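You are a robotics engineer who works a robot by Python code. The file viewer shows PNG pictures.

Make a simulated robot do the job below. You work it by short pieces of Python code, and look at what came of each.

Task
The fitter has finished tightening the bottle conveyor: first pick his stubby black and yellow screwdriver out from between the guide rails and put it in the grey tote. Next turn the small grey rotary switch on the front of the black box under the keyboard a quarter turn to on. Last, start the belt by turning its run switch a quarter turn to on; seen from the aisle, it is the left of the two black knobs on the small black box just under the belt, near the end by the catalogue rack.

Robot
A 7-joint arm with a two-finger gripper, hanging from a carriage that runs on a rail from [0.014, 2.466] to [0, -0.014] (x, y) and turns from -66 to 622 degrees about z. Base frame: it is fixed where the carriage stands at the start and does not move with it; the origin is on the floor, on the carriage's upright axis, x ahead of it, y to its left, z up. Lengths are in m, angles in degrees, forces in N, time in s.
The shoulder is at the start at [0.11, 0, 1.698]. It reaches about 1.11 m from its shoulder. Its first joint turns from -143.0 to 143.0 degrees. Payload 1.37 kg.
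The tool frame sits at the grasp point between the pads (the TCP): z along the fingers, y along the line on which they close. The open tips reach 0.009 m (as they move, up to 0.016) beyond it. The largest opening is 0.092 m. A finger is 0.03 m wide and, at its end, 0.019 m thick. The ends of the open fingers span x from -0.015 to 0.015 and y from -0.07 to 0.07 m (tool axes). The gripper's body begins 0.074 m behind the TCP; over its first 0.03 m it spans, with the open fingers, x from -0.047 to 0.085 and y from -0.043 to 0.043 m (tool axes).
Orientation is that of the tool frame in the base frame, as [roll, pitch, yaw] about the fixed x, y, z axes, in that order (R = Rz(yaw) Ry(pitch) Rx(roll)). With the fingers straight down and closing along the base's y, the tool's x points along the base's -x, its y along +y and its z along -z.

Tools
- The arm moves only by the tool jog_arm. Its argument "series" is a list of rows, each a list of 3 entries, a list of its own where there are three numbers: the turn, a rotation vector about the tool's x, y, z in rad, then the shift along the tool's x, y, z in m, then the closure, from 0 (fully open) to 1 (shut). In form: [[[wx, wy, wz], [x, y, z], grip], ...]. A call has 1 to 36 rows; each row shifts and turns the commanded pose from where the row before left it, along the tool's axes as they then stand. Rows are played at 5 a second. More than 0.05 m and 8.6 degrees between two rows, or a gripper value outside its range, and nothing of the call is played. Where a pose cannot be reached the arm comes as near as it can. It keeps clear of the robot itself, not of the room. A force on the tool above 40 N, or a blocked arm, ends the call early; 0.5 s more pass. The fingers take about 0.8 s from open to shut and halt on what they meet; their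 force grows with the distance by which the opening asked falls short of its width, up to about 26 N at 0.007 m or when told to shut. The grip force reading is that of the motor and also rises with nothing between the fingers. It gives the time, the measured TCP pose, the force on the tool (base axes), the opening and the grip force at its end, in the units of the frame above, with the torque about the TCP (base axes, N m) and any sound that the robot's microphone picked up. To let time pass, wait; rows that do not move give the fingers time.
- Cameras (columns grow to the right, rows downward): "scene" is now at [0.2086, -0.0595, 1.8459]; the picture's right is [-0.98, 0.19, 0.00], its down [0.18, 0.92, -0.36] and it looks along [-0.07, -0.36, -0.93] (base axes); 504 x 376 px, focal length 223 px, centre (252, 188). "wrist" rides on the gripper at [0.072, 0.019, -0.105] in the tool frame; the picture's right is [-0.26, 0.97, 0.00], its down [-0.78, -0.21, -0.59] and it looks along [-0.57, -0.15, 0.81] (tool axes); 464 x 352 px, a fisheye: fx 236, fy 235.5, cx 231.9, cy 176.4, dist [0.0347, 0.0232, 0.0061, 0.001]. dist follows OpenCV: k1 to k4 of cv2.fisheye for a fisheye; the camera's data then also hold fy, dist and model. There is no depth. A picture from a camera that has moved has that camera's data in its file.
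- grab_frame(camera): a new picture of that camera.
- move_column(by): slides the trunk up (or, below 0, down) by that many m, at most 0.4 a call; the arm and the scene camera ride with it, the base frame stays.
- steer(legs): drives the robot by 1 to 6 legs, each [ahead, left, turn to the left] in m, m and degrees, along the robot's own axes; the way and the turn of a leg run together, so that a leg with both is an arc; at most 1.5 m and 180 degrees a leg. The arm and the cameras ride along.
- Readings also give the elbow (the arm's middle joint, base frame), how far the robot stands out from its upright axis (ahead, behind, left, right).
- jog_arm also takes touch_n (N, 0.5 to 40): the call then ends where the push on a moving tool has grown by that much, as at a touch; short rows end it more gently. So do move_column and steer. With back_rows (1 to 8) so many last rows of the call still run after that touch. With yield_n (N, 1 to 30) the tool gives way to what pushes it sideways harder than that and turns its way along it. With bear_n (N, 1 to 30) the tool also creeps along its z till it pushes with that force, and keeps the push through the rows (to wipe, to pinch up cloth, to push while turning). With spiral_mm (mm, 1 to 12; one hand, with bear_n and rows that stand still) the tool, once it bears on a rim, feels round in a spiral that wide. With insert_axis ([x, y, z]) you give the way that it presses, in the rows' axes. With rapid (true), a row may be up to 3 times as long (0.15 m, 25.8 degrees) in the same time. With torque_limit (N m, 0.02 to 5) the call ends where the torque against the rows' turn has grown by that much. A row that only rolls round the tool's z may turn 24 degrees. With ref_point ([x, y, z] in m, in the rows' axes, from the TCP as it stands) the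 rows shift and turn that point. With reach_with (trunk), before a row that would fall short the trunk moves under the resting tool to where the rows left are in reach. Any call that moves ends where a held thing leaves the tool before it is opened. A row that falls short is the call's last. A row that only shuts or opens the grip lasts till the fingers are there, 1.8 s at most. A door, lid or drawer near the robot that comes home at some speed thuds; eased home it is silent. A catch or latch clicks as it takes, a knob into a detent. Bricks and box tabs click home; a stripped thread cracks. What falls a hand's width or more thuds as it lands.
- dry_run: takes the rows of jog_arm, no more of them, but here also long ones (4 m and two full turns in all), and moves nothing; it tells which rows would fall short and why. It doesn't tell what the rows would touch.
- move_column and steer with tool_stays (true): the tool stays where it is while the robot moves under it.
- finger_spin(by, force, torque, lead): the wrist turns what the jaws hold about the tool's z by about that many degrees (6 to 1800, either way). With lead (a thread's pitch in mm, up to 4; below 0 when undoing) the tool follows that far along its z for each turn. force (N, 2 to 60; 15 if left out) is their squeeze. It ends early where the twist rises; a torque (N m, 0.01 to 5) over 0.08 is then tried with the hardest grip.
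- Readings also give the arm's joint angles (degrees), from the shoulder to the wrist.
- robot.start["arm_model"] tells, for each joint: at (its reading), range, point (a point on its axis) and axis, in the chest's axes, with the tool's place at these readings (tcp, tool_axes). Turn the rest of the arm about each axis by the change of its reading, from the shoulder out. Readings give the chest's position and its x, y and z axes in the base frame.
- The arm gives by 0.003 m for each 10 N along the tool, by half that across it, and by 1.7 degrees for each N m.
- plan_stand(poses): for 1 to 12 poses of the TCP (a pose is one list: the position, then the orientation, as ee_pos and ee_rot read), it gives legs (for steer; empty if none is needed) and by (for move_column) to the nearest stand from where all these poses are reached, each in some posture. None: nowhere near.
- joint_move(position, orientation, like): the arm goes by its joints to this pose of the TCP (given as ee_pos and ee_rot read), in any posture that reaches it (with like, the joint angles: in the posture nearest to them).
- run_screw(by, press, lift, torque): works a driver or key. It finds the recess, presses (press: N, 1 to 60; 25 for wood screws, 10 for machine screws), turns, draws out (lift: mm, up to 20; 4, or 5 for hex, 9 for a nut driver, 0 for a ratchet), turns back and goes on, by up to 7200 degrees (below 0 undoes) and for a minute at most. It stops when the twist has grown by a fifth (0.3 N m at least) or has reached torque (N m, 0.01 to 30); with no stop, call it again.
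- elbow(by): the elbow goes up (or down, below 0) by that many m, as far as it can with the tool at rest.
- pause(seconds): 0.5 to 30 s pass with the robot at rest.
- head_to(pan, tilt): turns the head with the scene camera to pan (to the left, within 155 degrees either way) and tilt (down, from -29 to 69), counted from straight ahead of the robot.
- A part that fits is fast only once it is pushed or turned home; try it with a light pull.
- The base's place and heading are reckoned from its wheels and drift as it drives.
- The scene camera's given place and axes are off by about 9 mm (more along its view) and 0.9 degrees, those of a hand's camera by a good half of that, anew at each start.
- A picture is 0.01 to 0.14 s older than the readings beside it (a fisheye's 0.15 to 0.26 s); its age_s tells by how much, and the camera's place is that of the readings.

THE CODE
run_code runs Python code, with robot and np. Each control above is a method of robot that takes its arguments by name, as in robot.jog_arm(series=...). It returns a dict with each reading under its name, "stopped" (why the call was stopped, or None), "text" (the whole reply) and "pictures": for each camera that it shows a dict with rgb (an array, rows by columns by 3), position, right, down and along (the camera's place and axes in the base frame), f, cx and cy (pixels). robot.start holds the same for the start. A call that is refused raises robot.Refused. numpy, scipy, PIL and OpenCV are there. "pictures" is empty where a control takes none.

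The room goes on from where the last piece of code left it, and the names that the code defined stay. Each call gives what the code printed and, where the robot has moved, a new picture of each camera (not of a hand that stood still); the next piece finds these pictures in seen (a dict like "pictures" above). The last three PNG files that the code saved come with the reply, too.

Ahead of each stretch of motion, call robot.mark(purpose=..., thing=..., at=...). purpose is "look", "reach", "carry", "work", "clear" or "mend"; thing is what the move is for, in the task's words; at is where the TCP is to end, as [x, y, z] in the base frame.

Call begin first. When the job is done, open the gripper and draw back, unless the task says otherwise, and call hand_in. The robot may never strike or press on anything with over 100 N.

Request:
begin()

```text
The code runs in /workdir/runs/start0.
clock: 0.0
ee_pos: [0.3978, -0.5333, 1.1984]
ee_rot: [-180.0, 0.0, -180.0]
force: [-0.5, -0.6, -0.5]
ft_torque: [0.03, 0.02, 0.01]
gripper_width: 0.0915
finger_force: 0.2
joint angles: [19.2, 15.9, 35.0, 13.6, 45.6, -39.3, -57.4]
elbow: [0.2755, -0.3446, 1.419]
trunk travel left (down, up): [-0.53, 0.051]
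robot x, y, heading: [0.0012, -0.0041, 0.1]
stands out: [0.463, 0.14, 0.1, 0.605]
chest position: [0.0004, -0.0009, 1.6135]
chest axes: [[1.0, 0.0, 0.0], [0.0, 1.0, 0.0], [0.0, 0.0, 1.0]]
head pan, tilt: [-100.8, 68.8]
at 0 s; pictures: scene, wrist
```

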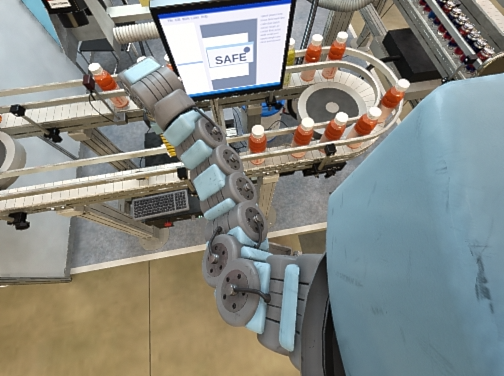

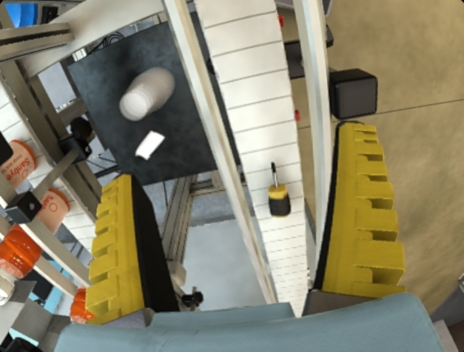

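```python
import cv2, json
from PIL import Image
print(robot.start.keys())
for k,v in robot.start.items():
    if k not in('pictures',): print(k, v)
for c,p in robot.start['pictures'].items():
    print(c,{k:(v if k!='rgb' else v.shape) for k,v in p.items()})
def up(p,name,s=3,box=None):
    a=p['rgb'] if isinstance(p,dict) else p
    if box is not None: a=a[box[1]:box[3],box[0]:box[2]]
    a=cv2.resize(np.ascontiguousarray(a),None,fx=s,fy=s,interpolation=cv2.INTER_CUBIC)
    Image.fromarray(a).save(name)
up(robot.start['pictures']['scene'],'s.png'); up(robot.start['pictures']['wrist'],'w.png')
print([m for m in dir(robot) if not m.startswith('_')])
```

```text
dict_keys(['stopped', 'text', 'clock', 'ee_pos', 'ee_rot', 'force', 'ft_torque', 'gripper_width', 'finger_force', 'joint angles', 'elbow', 'trunk travel left (down, up)', 'robot x, y, heading', 'stands out', 'chest position', 'chest axes', 'head pan, tilt', 'pictures', 'arm_model'])
stopped None
text clock: 0.0
ee_pos: [0.3978, -0.5333, 1.1984]
ee_rot: [-180.0, 0.0, -180.0]
force: [-0.5, -0.6, -0.5]
ft_torque: [0.03, 0.02, 0.01]
gripper_width: 0.0915
finger_force: 0.2
joint angles: [19.2, 15.9, 35.0, 13.6, 45.6, -39.3, -57.4]
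elbow: [0.2755, -0.3446, 1.419]
trunk travel left (down, up): [-0.53, 0.051]
robot x, y, heading: [0.0012, -0.0041, 0.1]
stands out: [0.463, 0.14, 0.1, 0.605]
chest position: [0.0004, -0.0009, 1.6135]
chest axes: [[1.0, 0.0, 0.0], [0.0, 1.0, 0.0], [0.0, 0.0, 1.0]]
head pan, tilt: [-100.8, 68.8]
clock 0.0
ee_pos [0.3978, -0.5333, 1.1984]
ee_rot [-180.0, 0.0, -180.0]
force [-0.5, -0.6, -0.5]
ft_torque [0.03, 0.02, 0.01]
gripper_width 0.0915
finger_force 0.2
joint angles [19.2, 15.9, 35.0, 13.6, 45.6, -39.3, -57.4]
elbow [0.2755, -0.3446, 1.419]
trunk travel left (down, up) [-0.53, 0.051]
robot x, y, heading [0.0012, -0.0041, 0.1]
stands out [0.463, 0.14, 0.1, 0.605]
chest position [0.0004, -0.0009, 1.6135]
chest axes [[1.0, 0.0, 0.0], [0.0, 1.0, 0.0], [0.0, 0.0, 1.0]]
head pan, tilt [-100.8, 68.8]
arm_model {'at': [19.22, 15.95, 34.99, 13.62, 45.6, -39.35, -57.41], 'range': [[-141.0, 141.0], [-24.0, 37.0], [-36.0, 36.0], [-17.0, 37.0], [-164.0, 164.0], [-39.0, 39.0], [-172.0, 172.0]], 'point': [[0.11, 0.0, 0.085], [0.1617, -0.018, -0.1234], [0.2357, -0.0852, -0.2067], [0.2767, -0.3449, -0.1952], [0.3091, -0.3956, -0.1632], [0.3974, -0.5337, -0.2007], [0.3974, -0.5337, -0.2607]], 'axis': [[0.0, 0.0, -1.0], [-0.9876, -2.8328, 0.0], [-1.2675, 0.4419, -1.4827], [-3.0817, -0.376, 2.5223], [0.4754, -0.7437, 0.47], [-2.5276, -1.616, -0.0005], [0.0001, 0.0001, -1.0]], 'slides': [False, False, False, False, False, False, False], 'tcp': [0.3974, -0.5336, -0.4136], 'tool_axes': [[-1.0, -0.0001, -0.0001], [-0.0001, 1.0, 0.0001], [0.0001, 0.0001, -1.0]]}
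scene {'position': array([ 0.2086, -0.0595,  1.8459]), 'right': array([-0.9821,  0.1882,  0.    ]), 'down': array([ 0.1754,  0.9154, -0.3624]), 'along': array([-0.0682, -0.3559, -0.932 ]), 'f': 222.9, 'cx': 252.0, 'cy': 188.0, 'age_s': 0.054, 'rgb': (376, 504, 3)}
wrist {'position': array([ 0.3243, -0.5132,  1.305 ]), 'right': array([0.2611, 0.9653, 0.0016]), 'down': array([ 0.7788, -0.2116,  0.5904]), 'along': array([ 0.5703, -0.153 , -0.8071]), 'f': 236.0, 'cx': 231.9, 'cy': 176.4, 'fy': 235.5, 'dist': array([0.0347, 0.0232, 0.0061, 0.001 ]), 'model': 'fisheye', 'age_s': 0.176, 'rgb': (352, 464, 3)}
['Refused', 'start']
at 0 s; pictures: s.png, w.png
```

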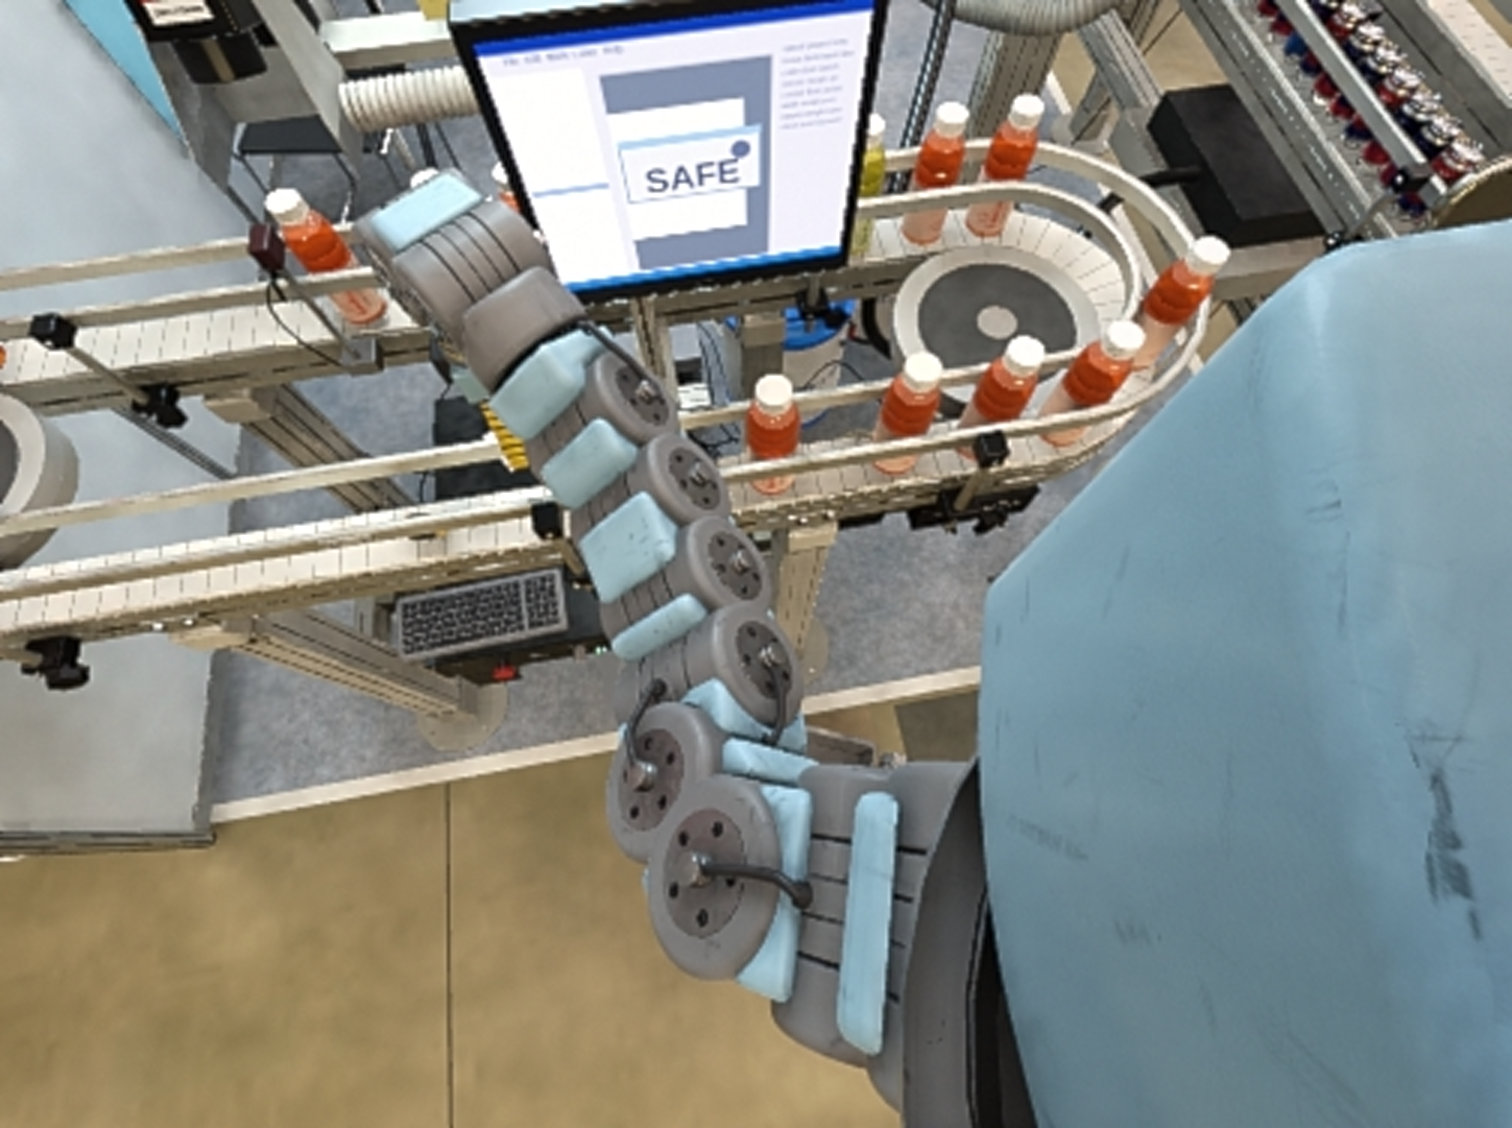

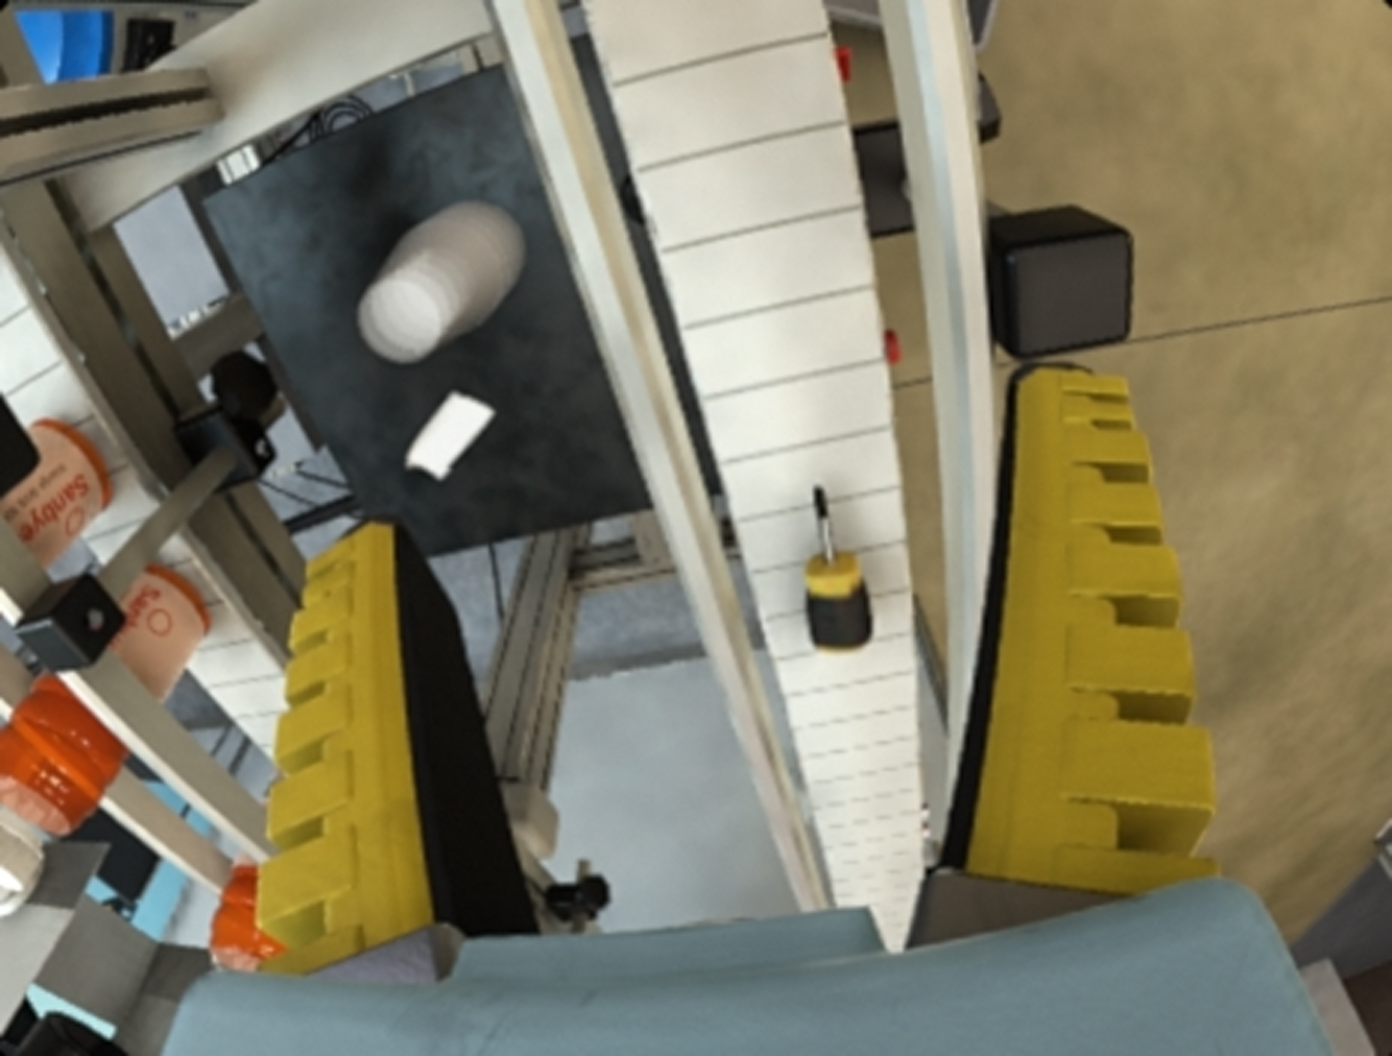

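```python
from scipy.spatial.transform import Rotation as Rot
def ray(p,u,v):
    if p.get('model')=='fisheye':
        K=np.array([[p['f'],0,p['cx']],[0,p['fy'],p['cy']],[0,0,1.]])
        x=(u-p['cx'])/p['f']; y=(v-p['cy'])/p['fy']; td=np.hypot(x,y); k=p['dist']; t=td
        for _ in range(20):
            t=t-(t*(1+k[0]*t**2+k[1]*t**4+k[2]*t**6+k[3]*t**8)-td)/(1+3*k[0]*t**2+5*k[1]*t**4+7*k[2]*t**6+9*k[3]*t**8)
        d=np.array([x/td*np.sin(t),y/td*np.sin(t),np.cos(t)]) if td>1e-9 else np.array([0,0,1.])
    else:
        d=np.array([(u-p['cx'])/p['f'],(v-p['cy'])/p['f'],1.]); d/=np.linalg.norm(d)
    w=d[0]*np.array(p['right'])+d[1]*np.array(p['down'])+d[2]*np.array(p['along'])
    return np.array(p['position']),w/np.linalg.norm(w)
def proj(p,X):
    d=np.array(X,float)-p['position']; x,y,z=d@p['right'],d@p['down'],d@p['along']
    if p.get('model')=='fisheye':
        r=np.hypot(x,y); t=np.arctan2(r,z); k=p['dist']; td=t*(1+k[0]*t**2+k[1]*t**4+k[2]*t**6+k[3]*t**8)
        return np.array([p['cx']+p['f']*td*x/r,p['cy']+p['fy']*td*y/r])
    return np.array([p['cx']+p['f']*x/z,p['cy']+p['f']*y/z])
def hit(p,u,v,val,ax=2):
    o,d=ray(p,u,v); return o+d*(val-o[ax])/d[ax]
def tri(obs):
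    A=np.zeros((3,3));b=np.zeros(3)
    for p,u,v in obs:
        o,d=ray(p,u,v); M=np.eye(3)-np.outer(d,d); A+=M;b+=M@o
    X=np.linalg.solve(A,b)
    return X,[np.round(proj(p,X)-[u,v],1) for p,u,v in obs]
np.set_printoptions(precision=4,suppress=True)
S0=robot.start['pictures']['scene'];W0=robot.start['pictures']['wrist']
robot.mark(purpose='look',thing='grey tote',at=list(robot.start['ee_pos']))
r=robot.head_to(pan=-30,tilt=50); print(r['text'], r['pictures'].keys())
S1=r['pictures'].get('scene') or robot.grab_frame(camera='scene')['pictures']['scene']
up(S1,'s.png')
```

```text
clock: 1.8
ee_pos: [0.3979, -0.5333, 1.1985]
ee_rot: [-180.0, 0.0, -180.0]
force: [0.2, 0.0, -0.3]
ft_torque: [-0.02, -0.02, -0.02]
gripper_width: 0.0915
finger_force: 0.0
joint angles: [19.2, 16.0, 35.0, 13.6, 45.6, -39.3, -57.4]
elbow: [0.2755, -0.3446, 1.419]
trunk travel left (down, up): [-0.53, 0.051]
robot x, y, heading: [0.0012, -0.0041, 0.1]
stands out: [0.463, 0.14, 0.1, 0.605]
chest position: [0.0004, -0.0009, 1.6135]
chest axes: [[1.0, 0.0, 0.0], [0.0, 1.0, 0.0], [0.0, 0.0, 1.0]]
head pan, tilt: [-30.1, 50.1] dict_keys([])
at 2 s; pictures: scene, wrist, s.png
```

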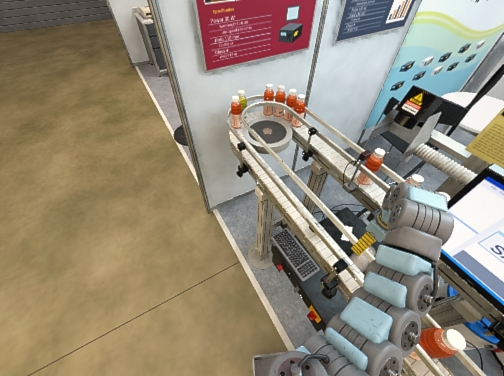

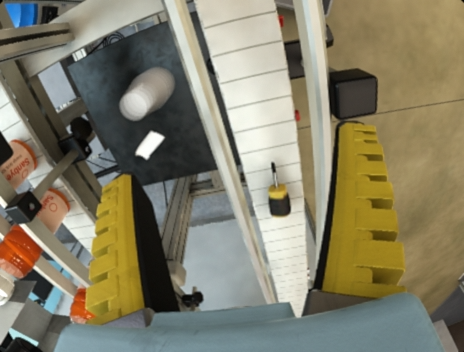

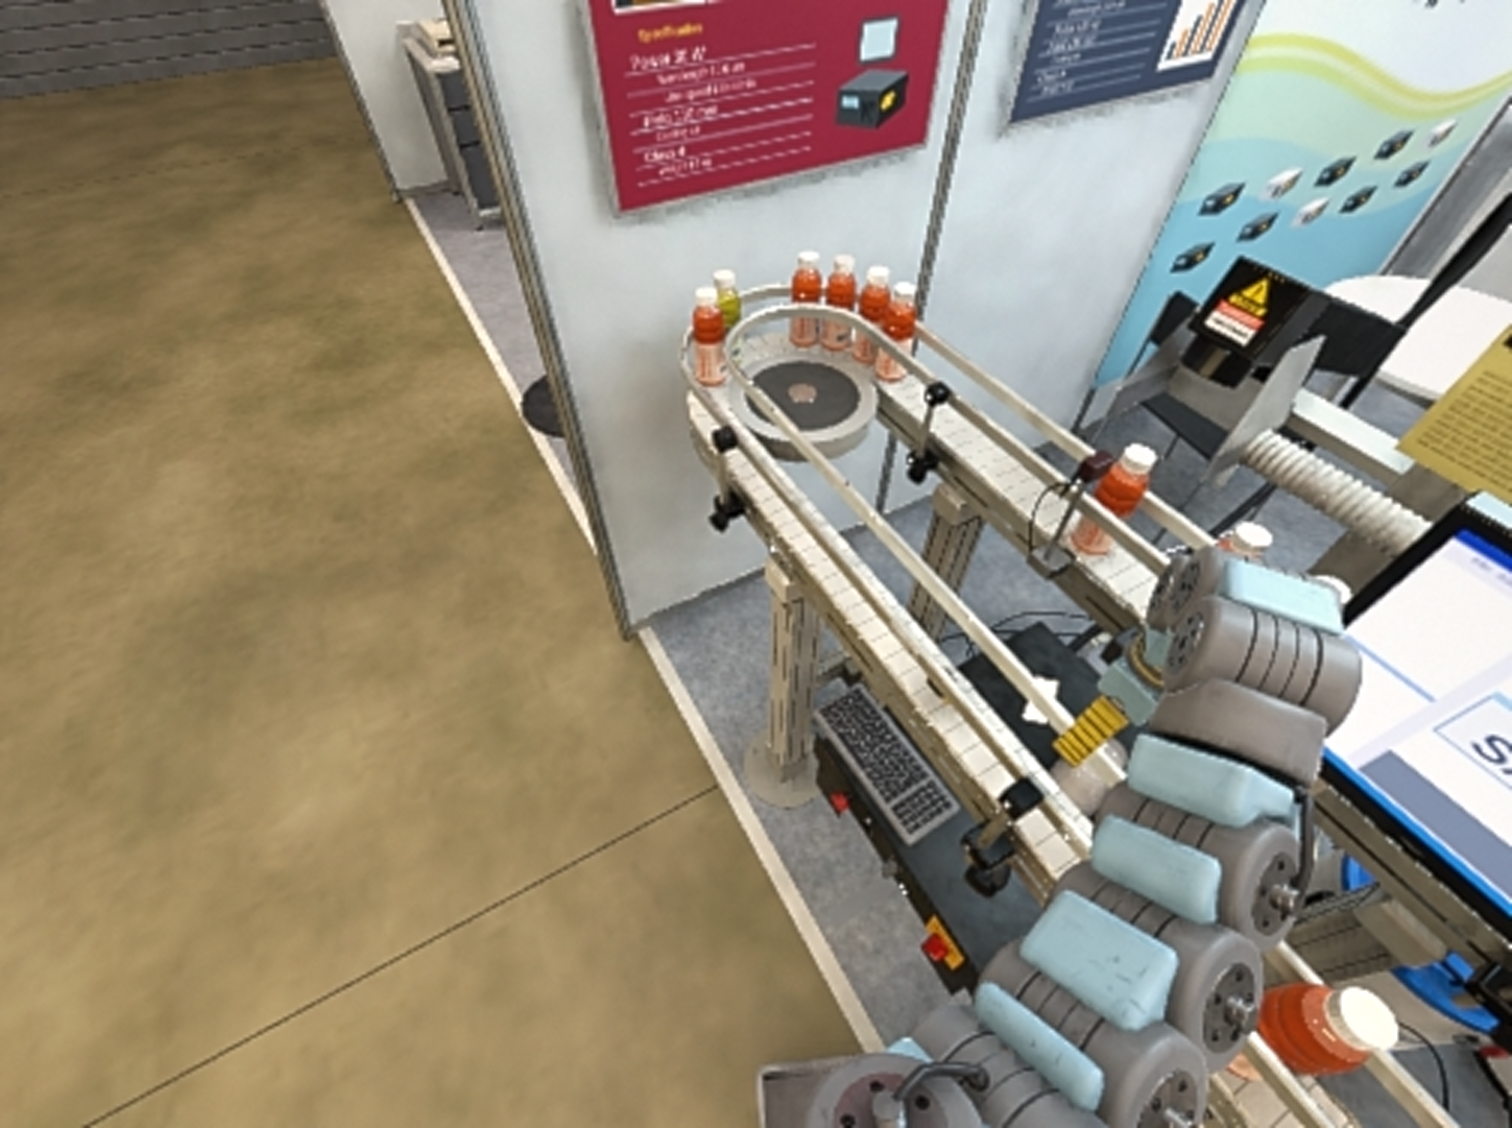

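```python
print({k:v for k,v in S1.items() if k!='rgb'})
r=robot.head_to(pan=70,tilt=69)
S2=robot.grab_frame(camera='scene')['pictures']['scene']
print({k:v for k,v in S2.items() if k!='rgb'})
up(S2,'s.png')
```

```text
{'position': array([ 0.2937, -0.0427,  1.8698]), 'right': array([-0.5013, -0.8653,  0.    ]), 'down': array([-0.6635,  0.3844, -0.6418]), 'along': array([ 0.5554, -0.3217, -0.7668]), 'f': 222.9, 'cx': 252.0, 'cy': 188.0, 'age_s': 0.033}
{'position': array([0.2407, 0.0567, 1.8458]), 'right': array([ 0.9393, -0.3432,  0.    ]), 'down': array([-0.32  , -0.8758, -0.3614]), 'along': array([ 0.124 ,  0.3394, -0.9324]), 'f': 222.9, 'cx': 252.0, 'cy': 188.0, 'age_s': 0.05}
at 4 s; pictures: scene, wrist, s.png
```

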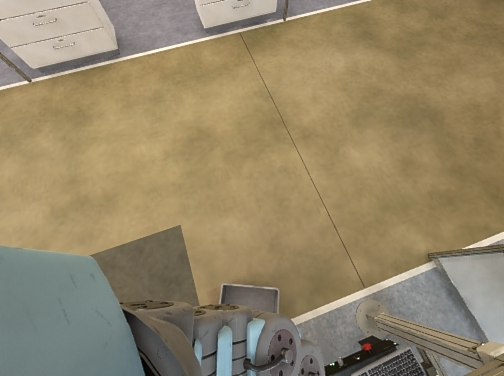

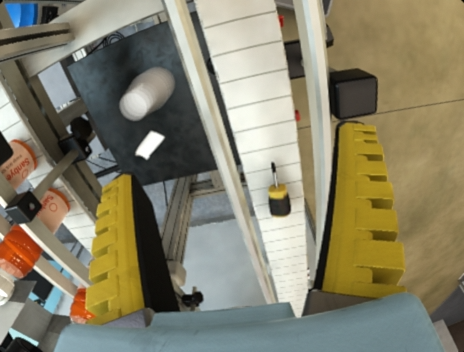

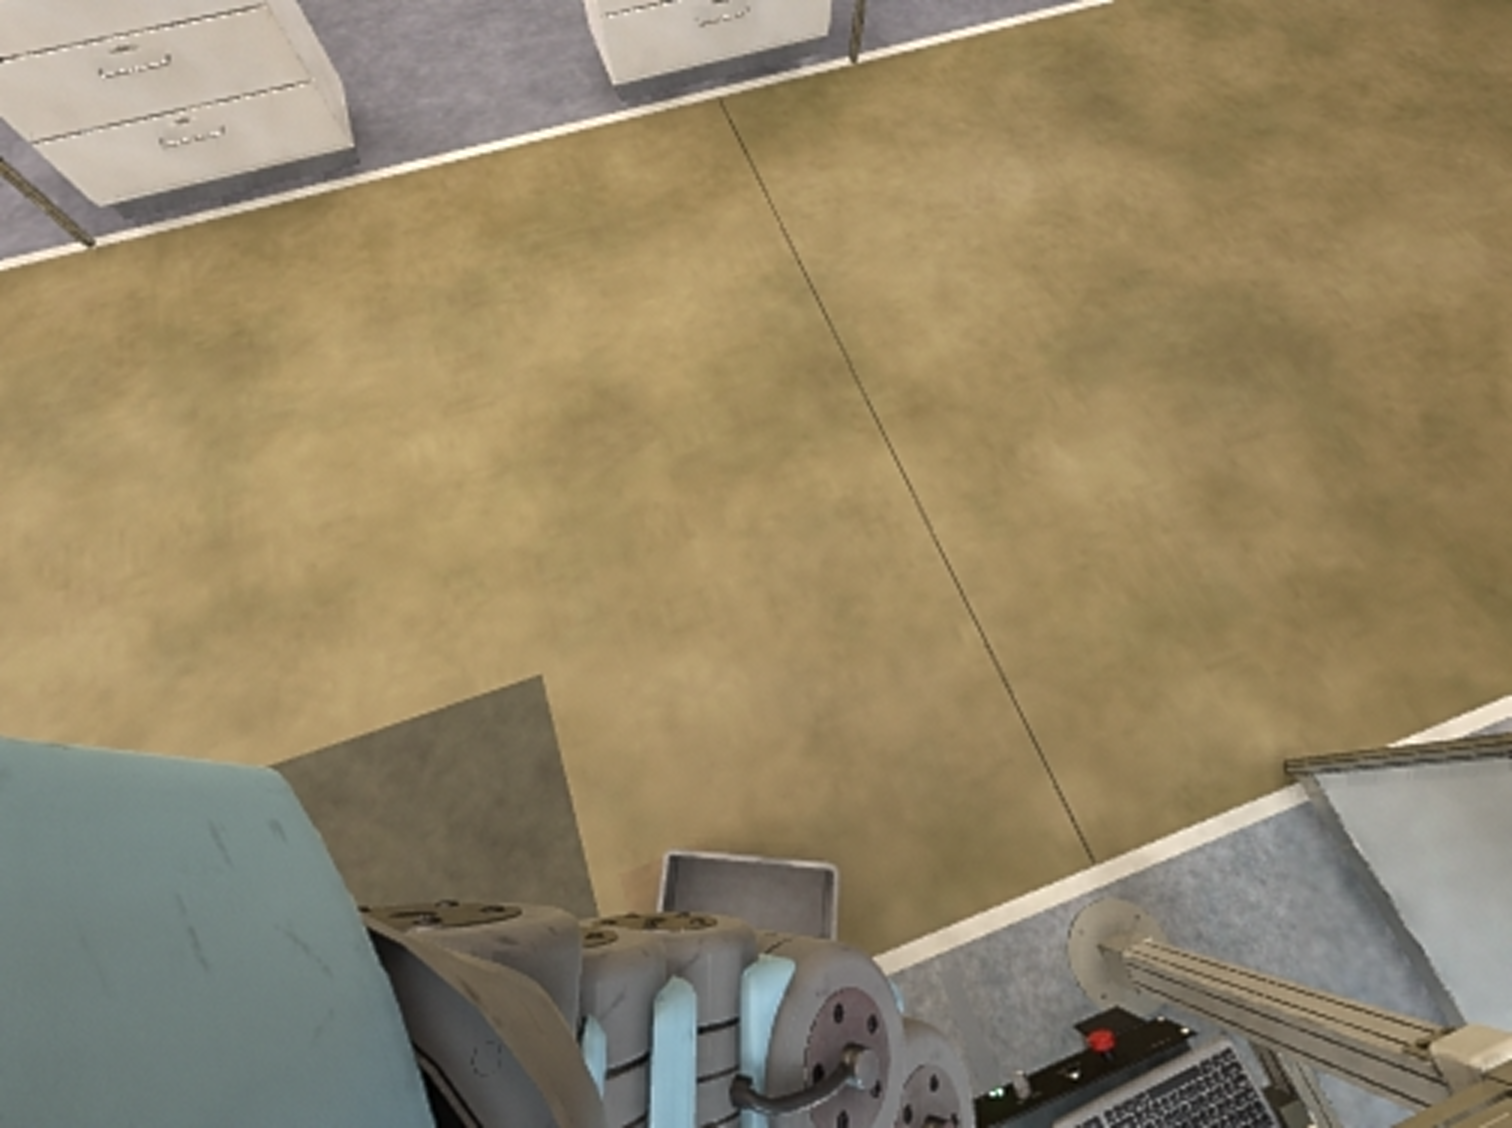

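```python
def P(u,v,s=3,o=(0,0)): return ((u+0.5)/s-0.5+o[0],(v+0.5)/s-0.5+o[1])
for z in (0.1,0.15,0.2,0.3):
    print(z,hit(S2,*P(836,866),z),hit(S2,*P(668,852),z),hit(S1,*P(762,1068),z),hit(S0,*P(872,745),z))
print(tri([(S2,*P(836,866)),(S1,*P(762,1068))]))
print('estop',tri([(S2,*P(1101,1041)),(S1,*P(839,803)),(S0,*P(505,672)),(W0,*P(890,345))]))
print('clamp',tri([(S1,*P(1021,795)),(S0,*P(546,517)),(W0,*P(1065,300))]))
print('sd',tri([(S1,*P(935,688)),(W0,*P(838,615))]))
up(S1,'a.png',8,(250,180,400,340)); up(S0,'b.png',8,(90,130,230,250)); up(W0,'c.png',8,(220,120,340,260))
```

```text
0.1 [ 0.3857 -0.0953  0.1   ] [0.0186 0.0715 0.1   ] [ 0.3681 -0.098   0.1   ] [-0.1134 -0.1903  0.1   ]
0.15 [ 0.3815 -0.091   0.15  ] [0.025 0.071 0.15 ] [ 0.366  -0.0964  0.15  ] [-0.1042 -0.1865  0.15  ]
0.2 [ 0.3774 -0.0866  0.2   ] [0.0313 0.0706 0.2   ] [ 0.3639 -0.0948  0.2   ] [-0.095  -0.1828  0.2   ]
0.3 [ 0.3691 -0.0779  0.3   ] [0.044  0.0698 0.3   ] [ 0.3597 -0.0917  0.3   ] [-0.0765 -0.1753  0.3   ]
(array([ 0.3695, -0.0896,  0.2186]), [array([-0.6,  1.1]), array([-1.2, -0.7])])
estop (array([ 0.6066, -0.3946,  0.6711]), [array([-2.1, -0.1]), array([-0.1, -0.5]), array([-1.2, -0.2]), array([ 0.2, -0.1])])
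clamp (array([ 0.39  , -0.4347,  1.1413]), [array([-0.1, -0.3]), array([-1. , -0.1]), array([ 0. , -5.4])])
sd (array([ 0.5816, -0.5029,  1.0347]), [array([ 0.4, -1.5]), array([ 1.9, -3.7])])
at 4 s; pictures: a.png, b.png, c.png
```

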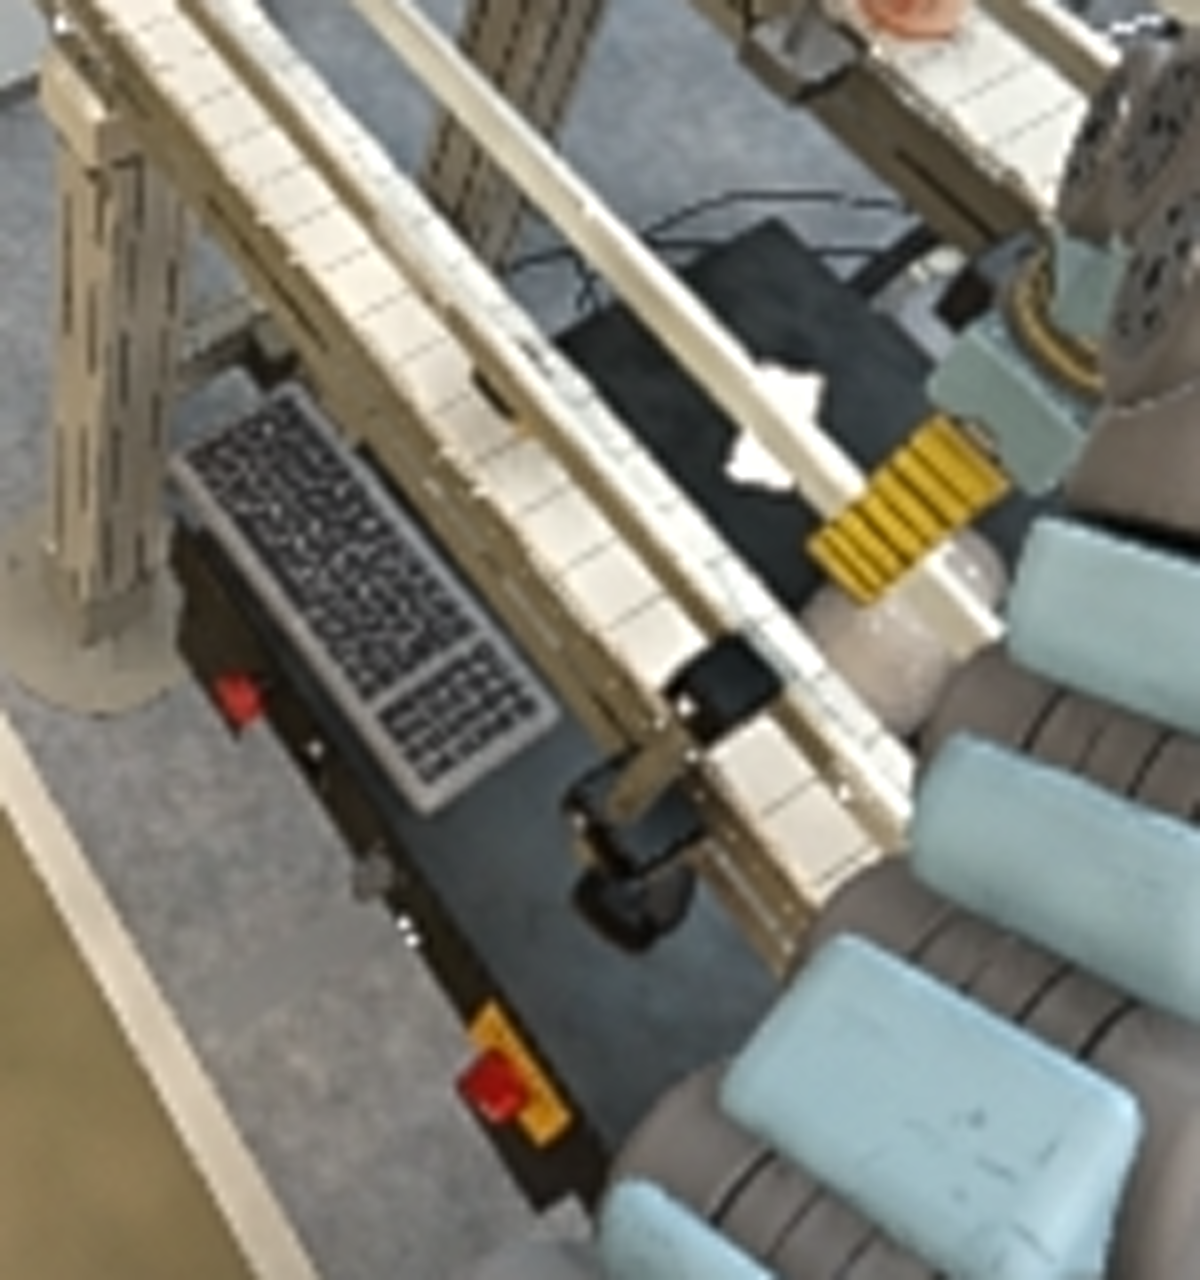

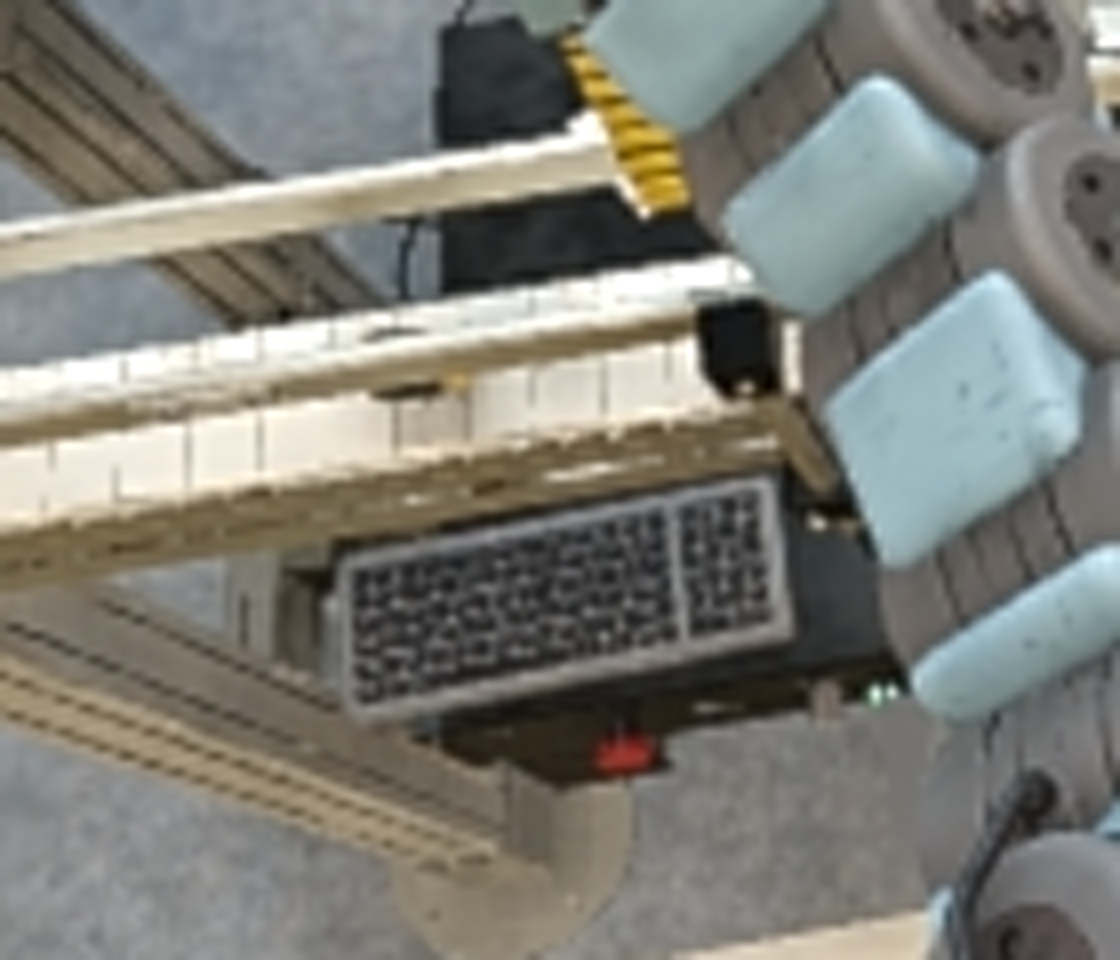

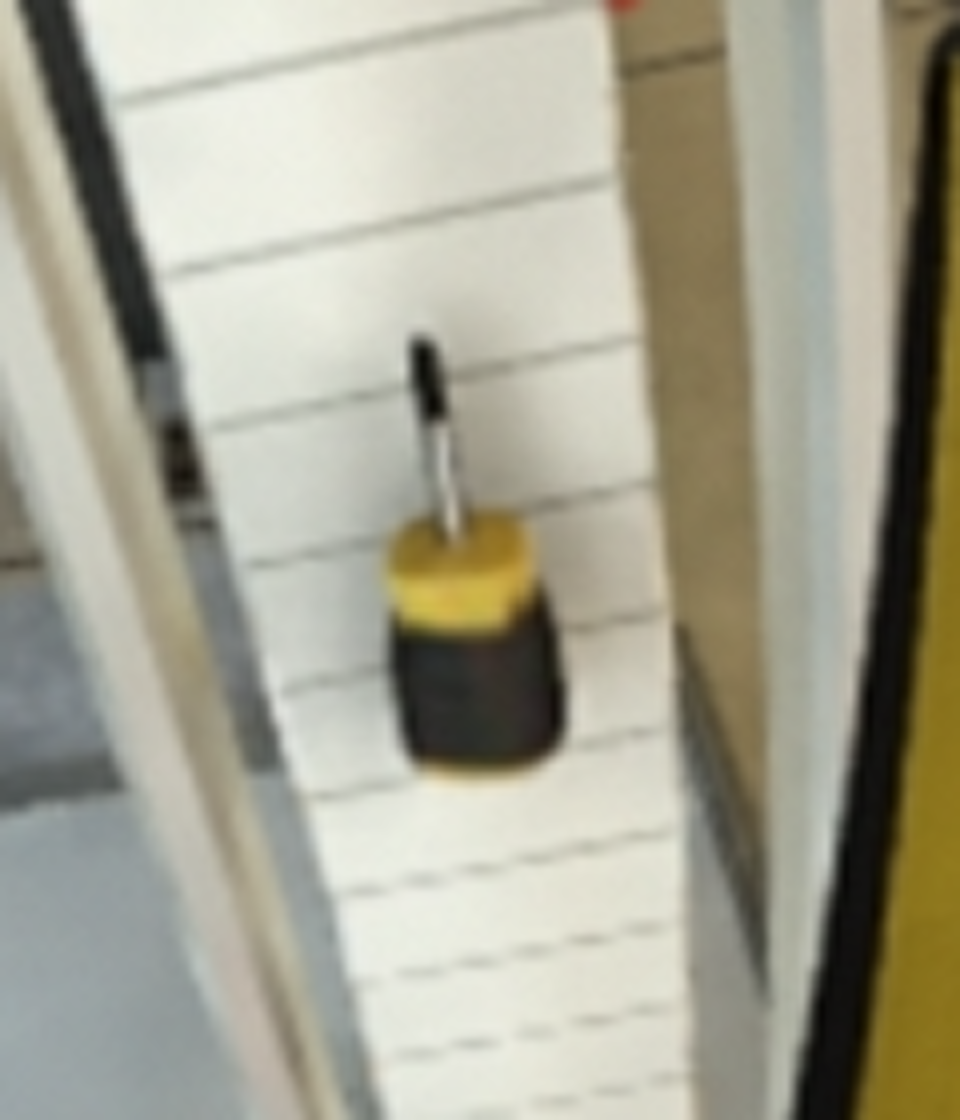

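```python
def projN(p,X):
    d=X-np.array(p['position']); x,y,z=d@p['right'],d@p['down'],d@p['along']
    if p.get('model')=='fisheye':
        r=np.hypot(x,y)+1e-12; t=np.arctan2(r,z); k=p['dist']; td=t*(1+k[0]*t**2+k[1]*t**4+k[2]*t**6+k[3]*t**8)
        return p['cx']+p['f']*td*x/r,p['cy']+p['fy']*td*y/r
    z=np.where(z>1e-3,z,1e-3)
    return p['cx']+p['f']*x/z,p['cy']+p['f']*y/z
def rect(p,ax,val,r1,r2,res=0.001,grid=0.05):
    # plane ax=val; image cols over first other axis r1, rows over second r2 (ranges may be reversed)
    oth=[i for i in range(3) if i!=ax]
    a=np.linspace(r1[0],r1[1],int(round(abs(r1[1]-r1[0])/res))+1); b=np.linspace(r2[0],r2[1],int(round(abs(r2[1]-r2[0])/res))+1)
    A,B=np.meshgrid(a,b); X=np.zeros(A.shape+(3,)); X[...,ax]=val; X[...,oth[0]]=A; X[...,oth[1]]=B
    u,v=projN(p,X); im=cv2.remap(np.ascontiguousarray(p['rgb']),u.astype('f4'),v.astype('f4'),cv2.INTER_CUBIC)
    if grid:
        for g in np.arange(np.ceil(min(r1)/grid)*grid,max(r1)+1e-9,grid):
            i=int(np.argmin(abs(a-g))); cv2.line(im,(i,0),(i,8),(0,255,0),1); cv2.putText(im,'%.2f'%g,(i-14,20),0,0.4,(0,255,0),1)
            for h in np.arange(np.ceil(min(r2)/grid)*grid,max(r2)+1e-9,grid):
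                j=int(np.argmin(abs(b-h))); cv2.drawMarker(im,(i,j),(0,200,0),cv2.MARKER_CROSS,5,1)
        for h in np.arange(np.ceil(min(r2)/grid)*grid,max(r2)+1e-9,grid):
            j=int(np.argmin(abs(b-h))); cv2.putText(im,'%.2f'%h,(0,j+4),0,0.4,(255,0,255),1)
    return im
ims=[rect(p,2,1.02,(0.25,0.95),(-0.38,-0.70),0.0007) for p in (S0,S1,W0)]
Image.fromarray(np.vstack(ims)).save('a.png')
```

```text
at 4 s; pictures: a.png
```

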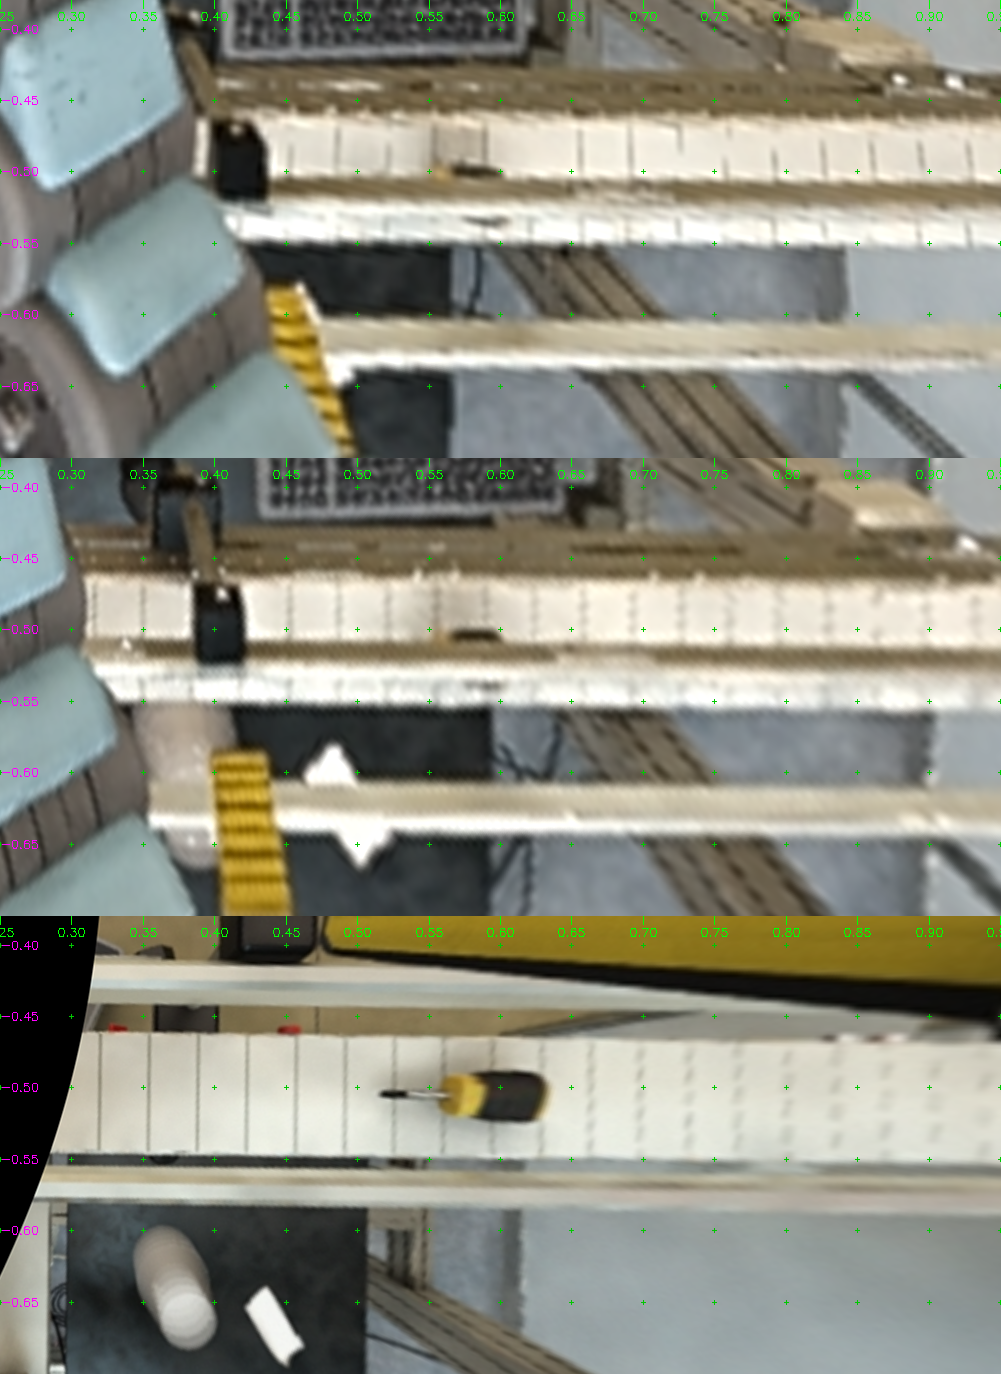

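```python
def Rm(e): return Rot.from_euler('xyz',e,degrees=True).as_matrix()
def toolcam(p,r):
    R=Rm(r['ee_rot']); q=dict(p); q['position']=R.T@(p['position']-np.array(r['ee_pos']))
    for k in('right','down','along'): q[k]=R.T@p[k]
    return q
T0=toolcam(W0,robot.start)
print({k:v for k,v in T0.items() if k!='rgb'})
im=rect(T0,0,0.015,(-0.09,0.09),(0.03,-0.12),0.0002,0.01)
Image.fromarray(im).save('a.png')
ims=[rect(p,0,0.383,(-0.65,-0.42),(1.42,1.15),0.0004,0.02) for p in (S0,S1)]
Image.fromarray(np.hstack(ims)).save('b.png')
```

```text
{'position': array([ 0.0735,  0.0201, -0.1066]), 'right': array([-0.2611,  0.9653, -0.0016]), 'down': array([-0.7788, -0.2116, -0.5904]), 'along': array([-0.5703, -0.153 ,  0.8071]), 'f': 236.0, 'cx': 231.9, 'cy': 176.4, 'fy': 235.5, 'dist': array([0.0347, 0.0232, 0.0061, 0.001 ]), 'model': 'fisheye', 'age_s': 0.176}
at 4 s; pictures: a.png, b.png
```

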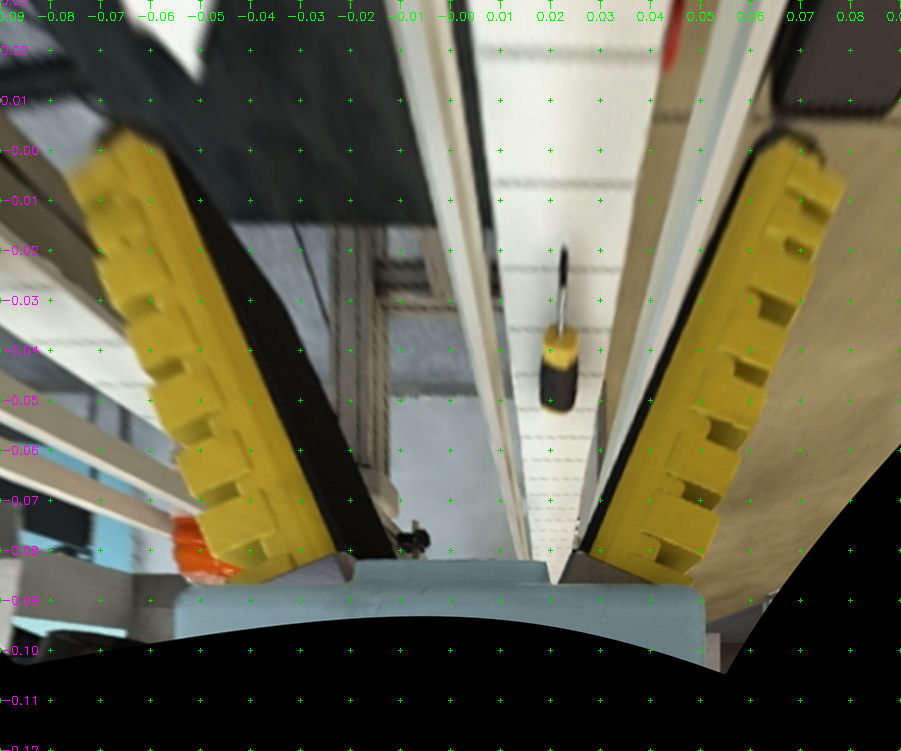

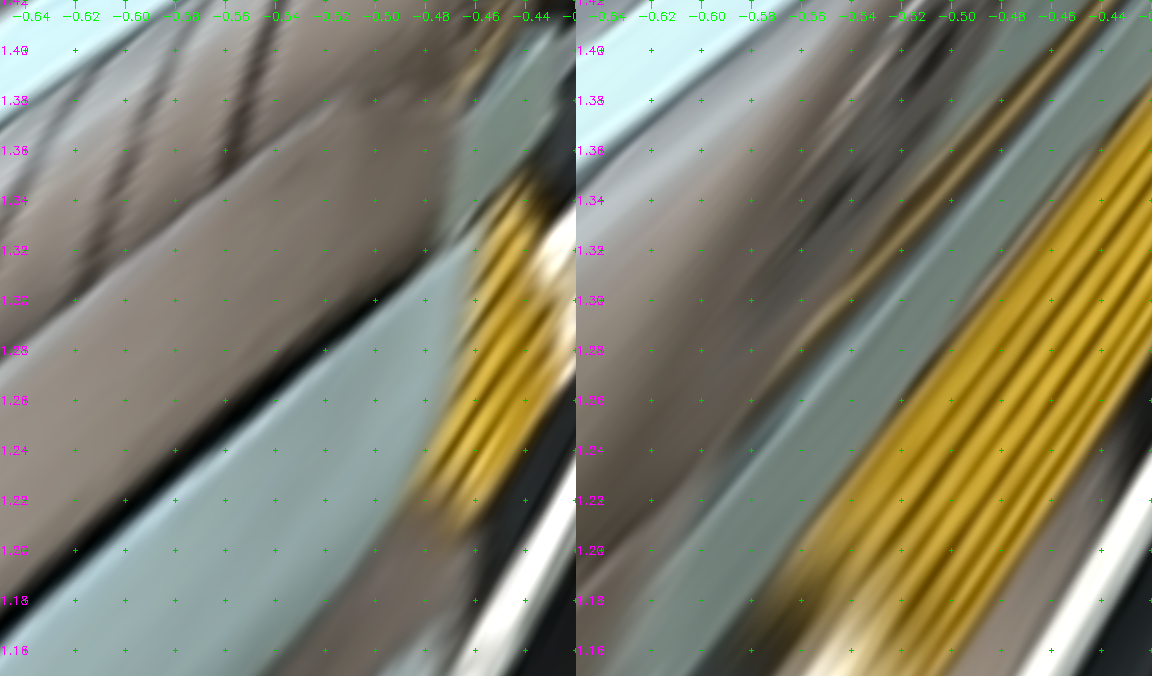

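```python
from scipy.spatial.transform import Slerp
cur={'p':np.array(robot.start['ee_pos']),'R':Rm(robot.start['ee_rot']),'g':0.0}
def rows_for(wps,step=0.035,ang=7.0,start=None,ease=False):
    s=start or cur; p=s['p'].copy();R=s['R'].copy();g=s['g'];rows=[]
    for w in wps:
        p1=np.array(w[0],float) if w[0] is not None else p.copy(); R1=R.copy() if w[1] is None else (Rm(w[1]) if np.ndim(w[1])==1 else w[1]); g1=g if w[2] is None else w[2]
        rv=Rot.from_matrix(R.T@R1).as_rotvec()
        n=max(1,int(np.ceil(np.linalg.norm(p1-p)/step-1e-6)),int(np.ceil(np.degrees(np.linalg.norm(rv))/ang-1e-6)),w[3] if len(w)>3 else 1)
        p0,R0,g0=p.copy(),R.copy(),g
        for i in range(1,n+1):
            t=i/n
            pn=p0+(p1-p0)*t; Rn=R0@Rot.from_rotvec(rv*t).as_matrix(); g=g0+(g1-g0)*t
            rows.append([Rot.from_matrix(R.T@Rn).as_rotvec().tolist(),(R.T@(pn-p)).tolist(),float(np.clip(g,0,1))]); p,R=pn,Rn
    return rows,{'p':p,'R':R,'g':g}
def brief(r):
    print({k:r.get(k) for k in('stopped','clock','ee_pos','ee_rot','force','ft_torque','gripper_width','finger_force','joint angles','elbow','trunk travel left (down, up)','robot x, y, heading')})
LOG=[]
def go(wps,step=0.035,ang=7.0,**kw):
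    global cur,last
    rows,e=rows_for(wps,step,ang)
    r=robot.jog_arm(series=rows,**kw); last=r; LOG.append(r)
    cur={'p':np.array(r['ee_pos']),'R':Rm(r['ee_rot']),'g':e['g']}
    print(r['text']); return r
def dry(wps,step=0.05,ang=8.5):
    rows,e=rows_for(wps,step,ang); r=robot.dry_run(series=rows); print(r['text']); return r
DOWN=[180,0,180]
dry([([0.58,-0.505,1.19],DOWN,0.6),([0.58,-0.505,1.04],DOWN,0.6)])
print(robot.plan_stand(poses=[[0.58,-0.505,1.19]+DOWN,[0.58,-0.505,1.04]+DOWN])['text'])
```

```text
would fall short: row 7 (row 7: the arm can't take that pose from this posture; short by 0.025 m and 0.0 degrees; the last pose is in reach with the trunk moved by -0.05 m; with reach_with the robot looks for a place from which the rows are in reach)
legs: []
by: -0.2
at 4 s; pictures: scene, wrist
```

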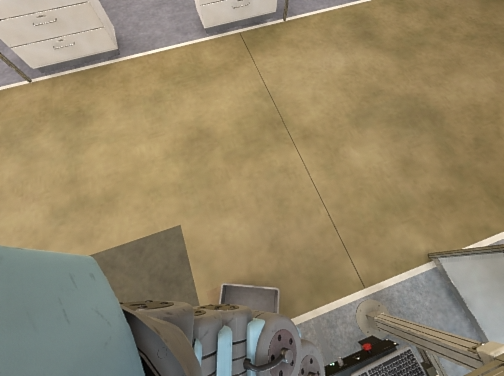

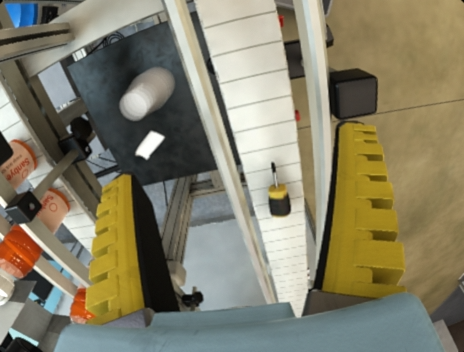

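```python
robot.mark(purpose='reach',thing='stubby black and yellow screwdriver',at=[0.58,-0.505,1.045])
robot.head_to(pan=-55,tilt=55)
r1=go([([0.565,-0.505,1.185],DOWN,0.62)],step=0.03)
W1=robot.grab_frame(camera='wrist')['pictures']['wrist']; S3=robot.grab_frame(camera='scene')['pictures']['scene']
up(W1,'w.png'); up(S3,'s.png',6,(150,100,380,300))
```

```text
clock: 8.2
ee_pos: [0.5636, -0.5062, 1.1875]
ee_rot: [-179.9, 0.0, -180.0]
force: [0.0, -0.6, 0.5]
ft_torque: [0.02, 0.04, -0.03]
gripper_width: 0.0359
finger_force: 2.5
joint angles: [14.4, 26.1, 22.8, 3.9, 8.4, -32.3, -58.3]
elbow: [0.4437, -0.3145, 1.4717]
joints allow a turn about the tool's z of: [230.0, -120.0]
trunk travel left (down, up): [-0.53, 0.051]
robot x, y, heading: [0.0012, -0.0041, 0.1]
stands out: [0.63, 0.14, 0.1, 0.574]
chest position: [0.0004, -0.0009, 1.6137]
chest axes: [[1.0, 0.0, 0.0], [0.0, 1.0, 0.0], [0.0, 0.0, 1.0]]
head pan, tilt: [-55.0, 55.1]
at 8 s; pictures: scene, wrist, w.png, s.png
```

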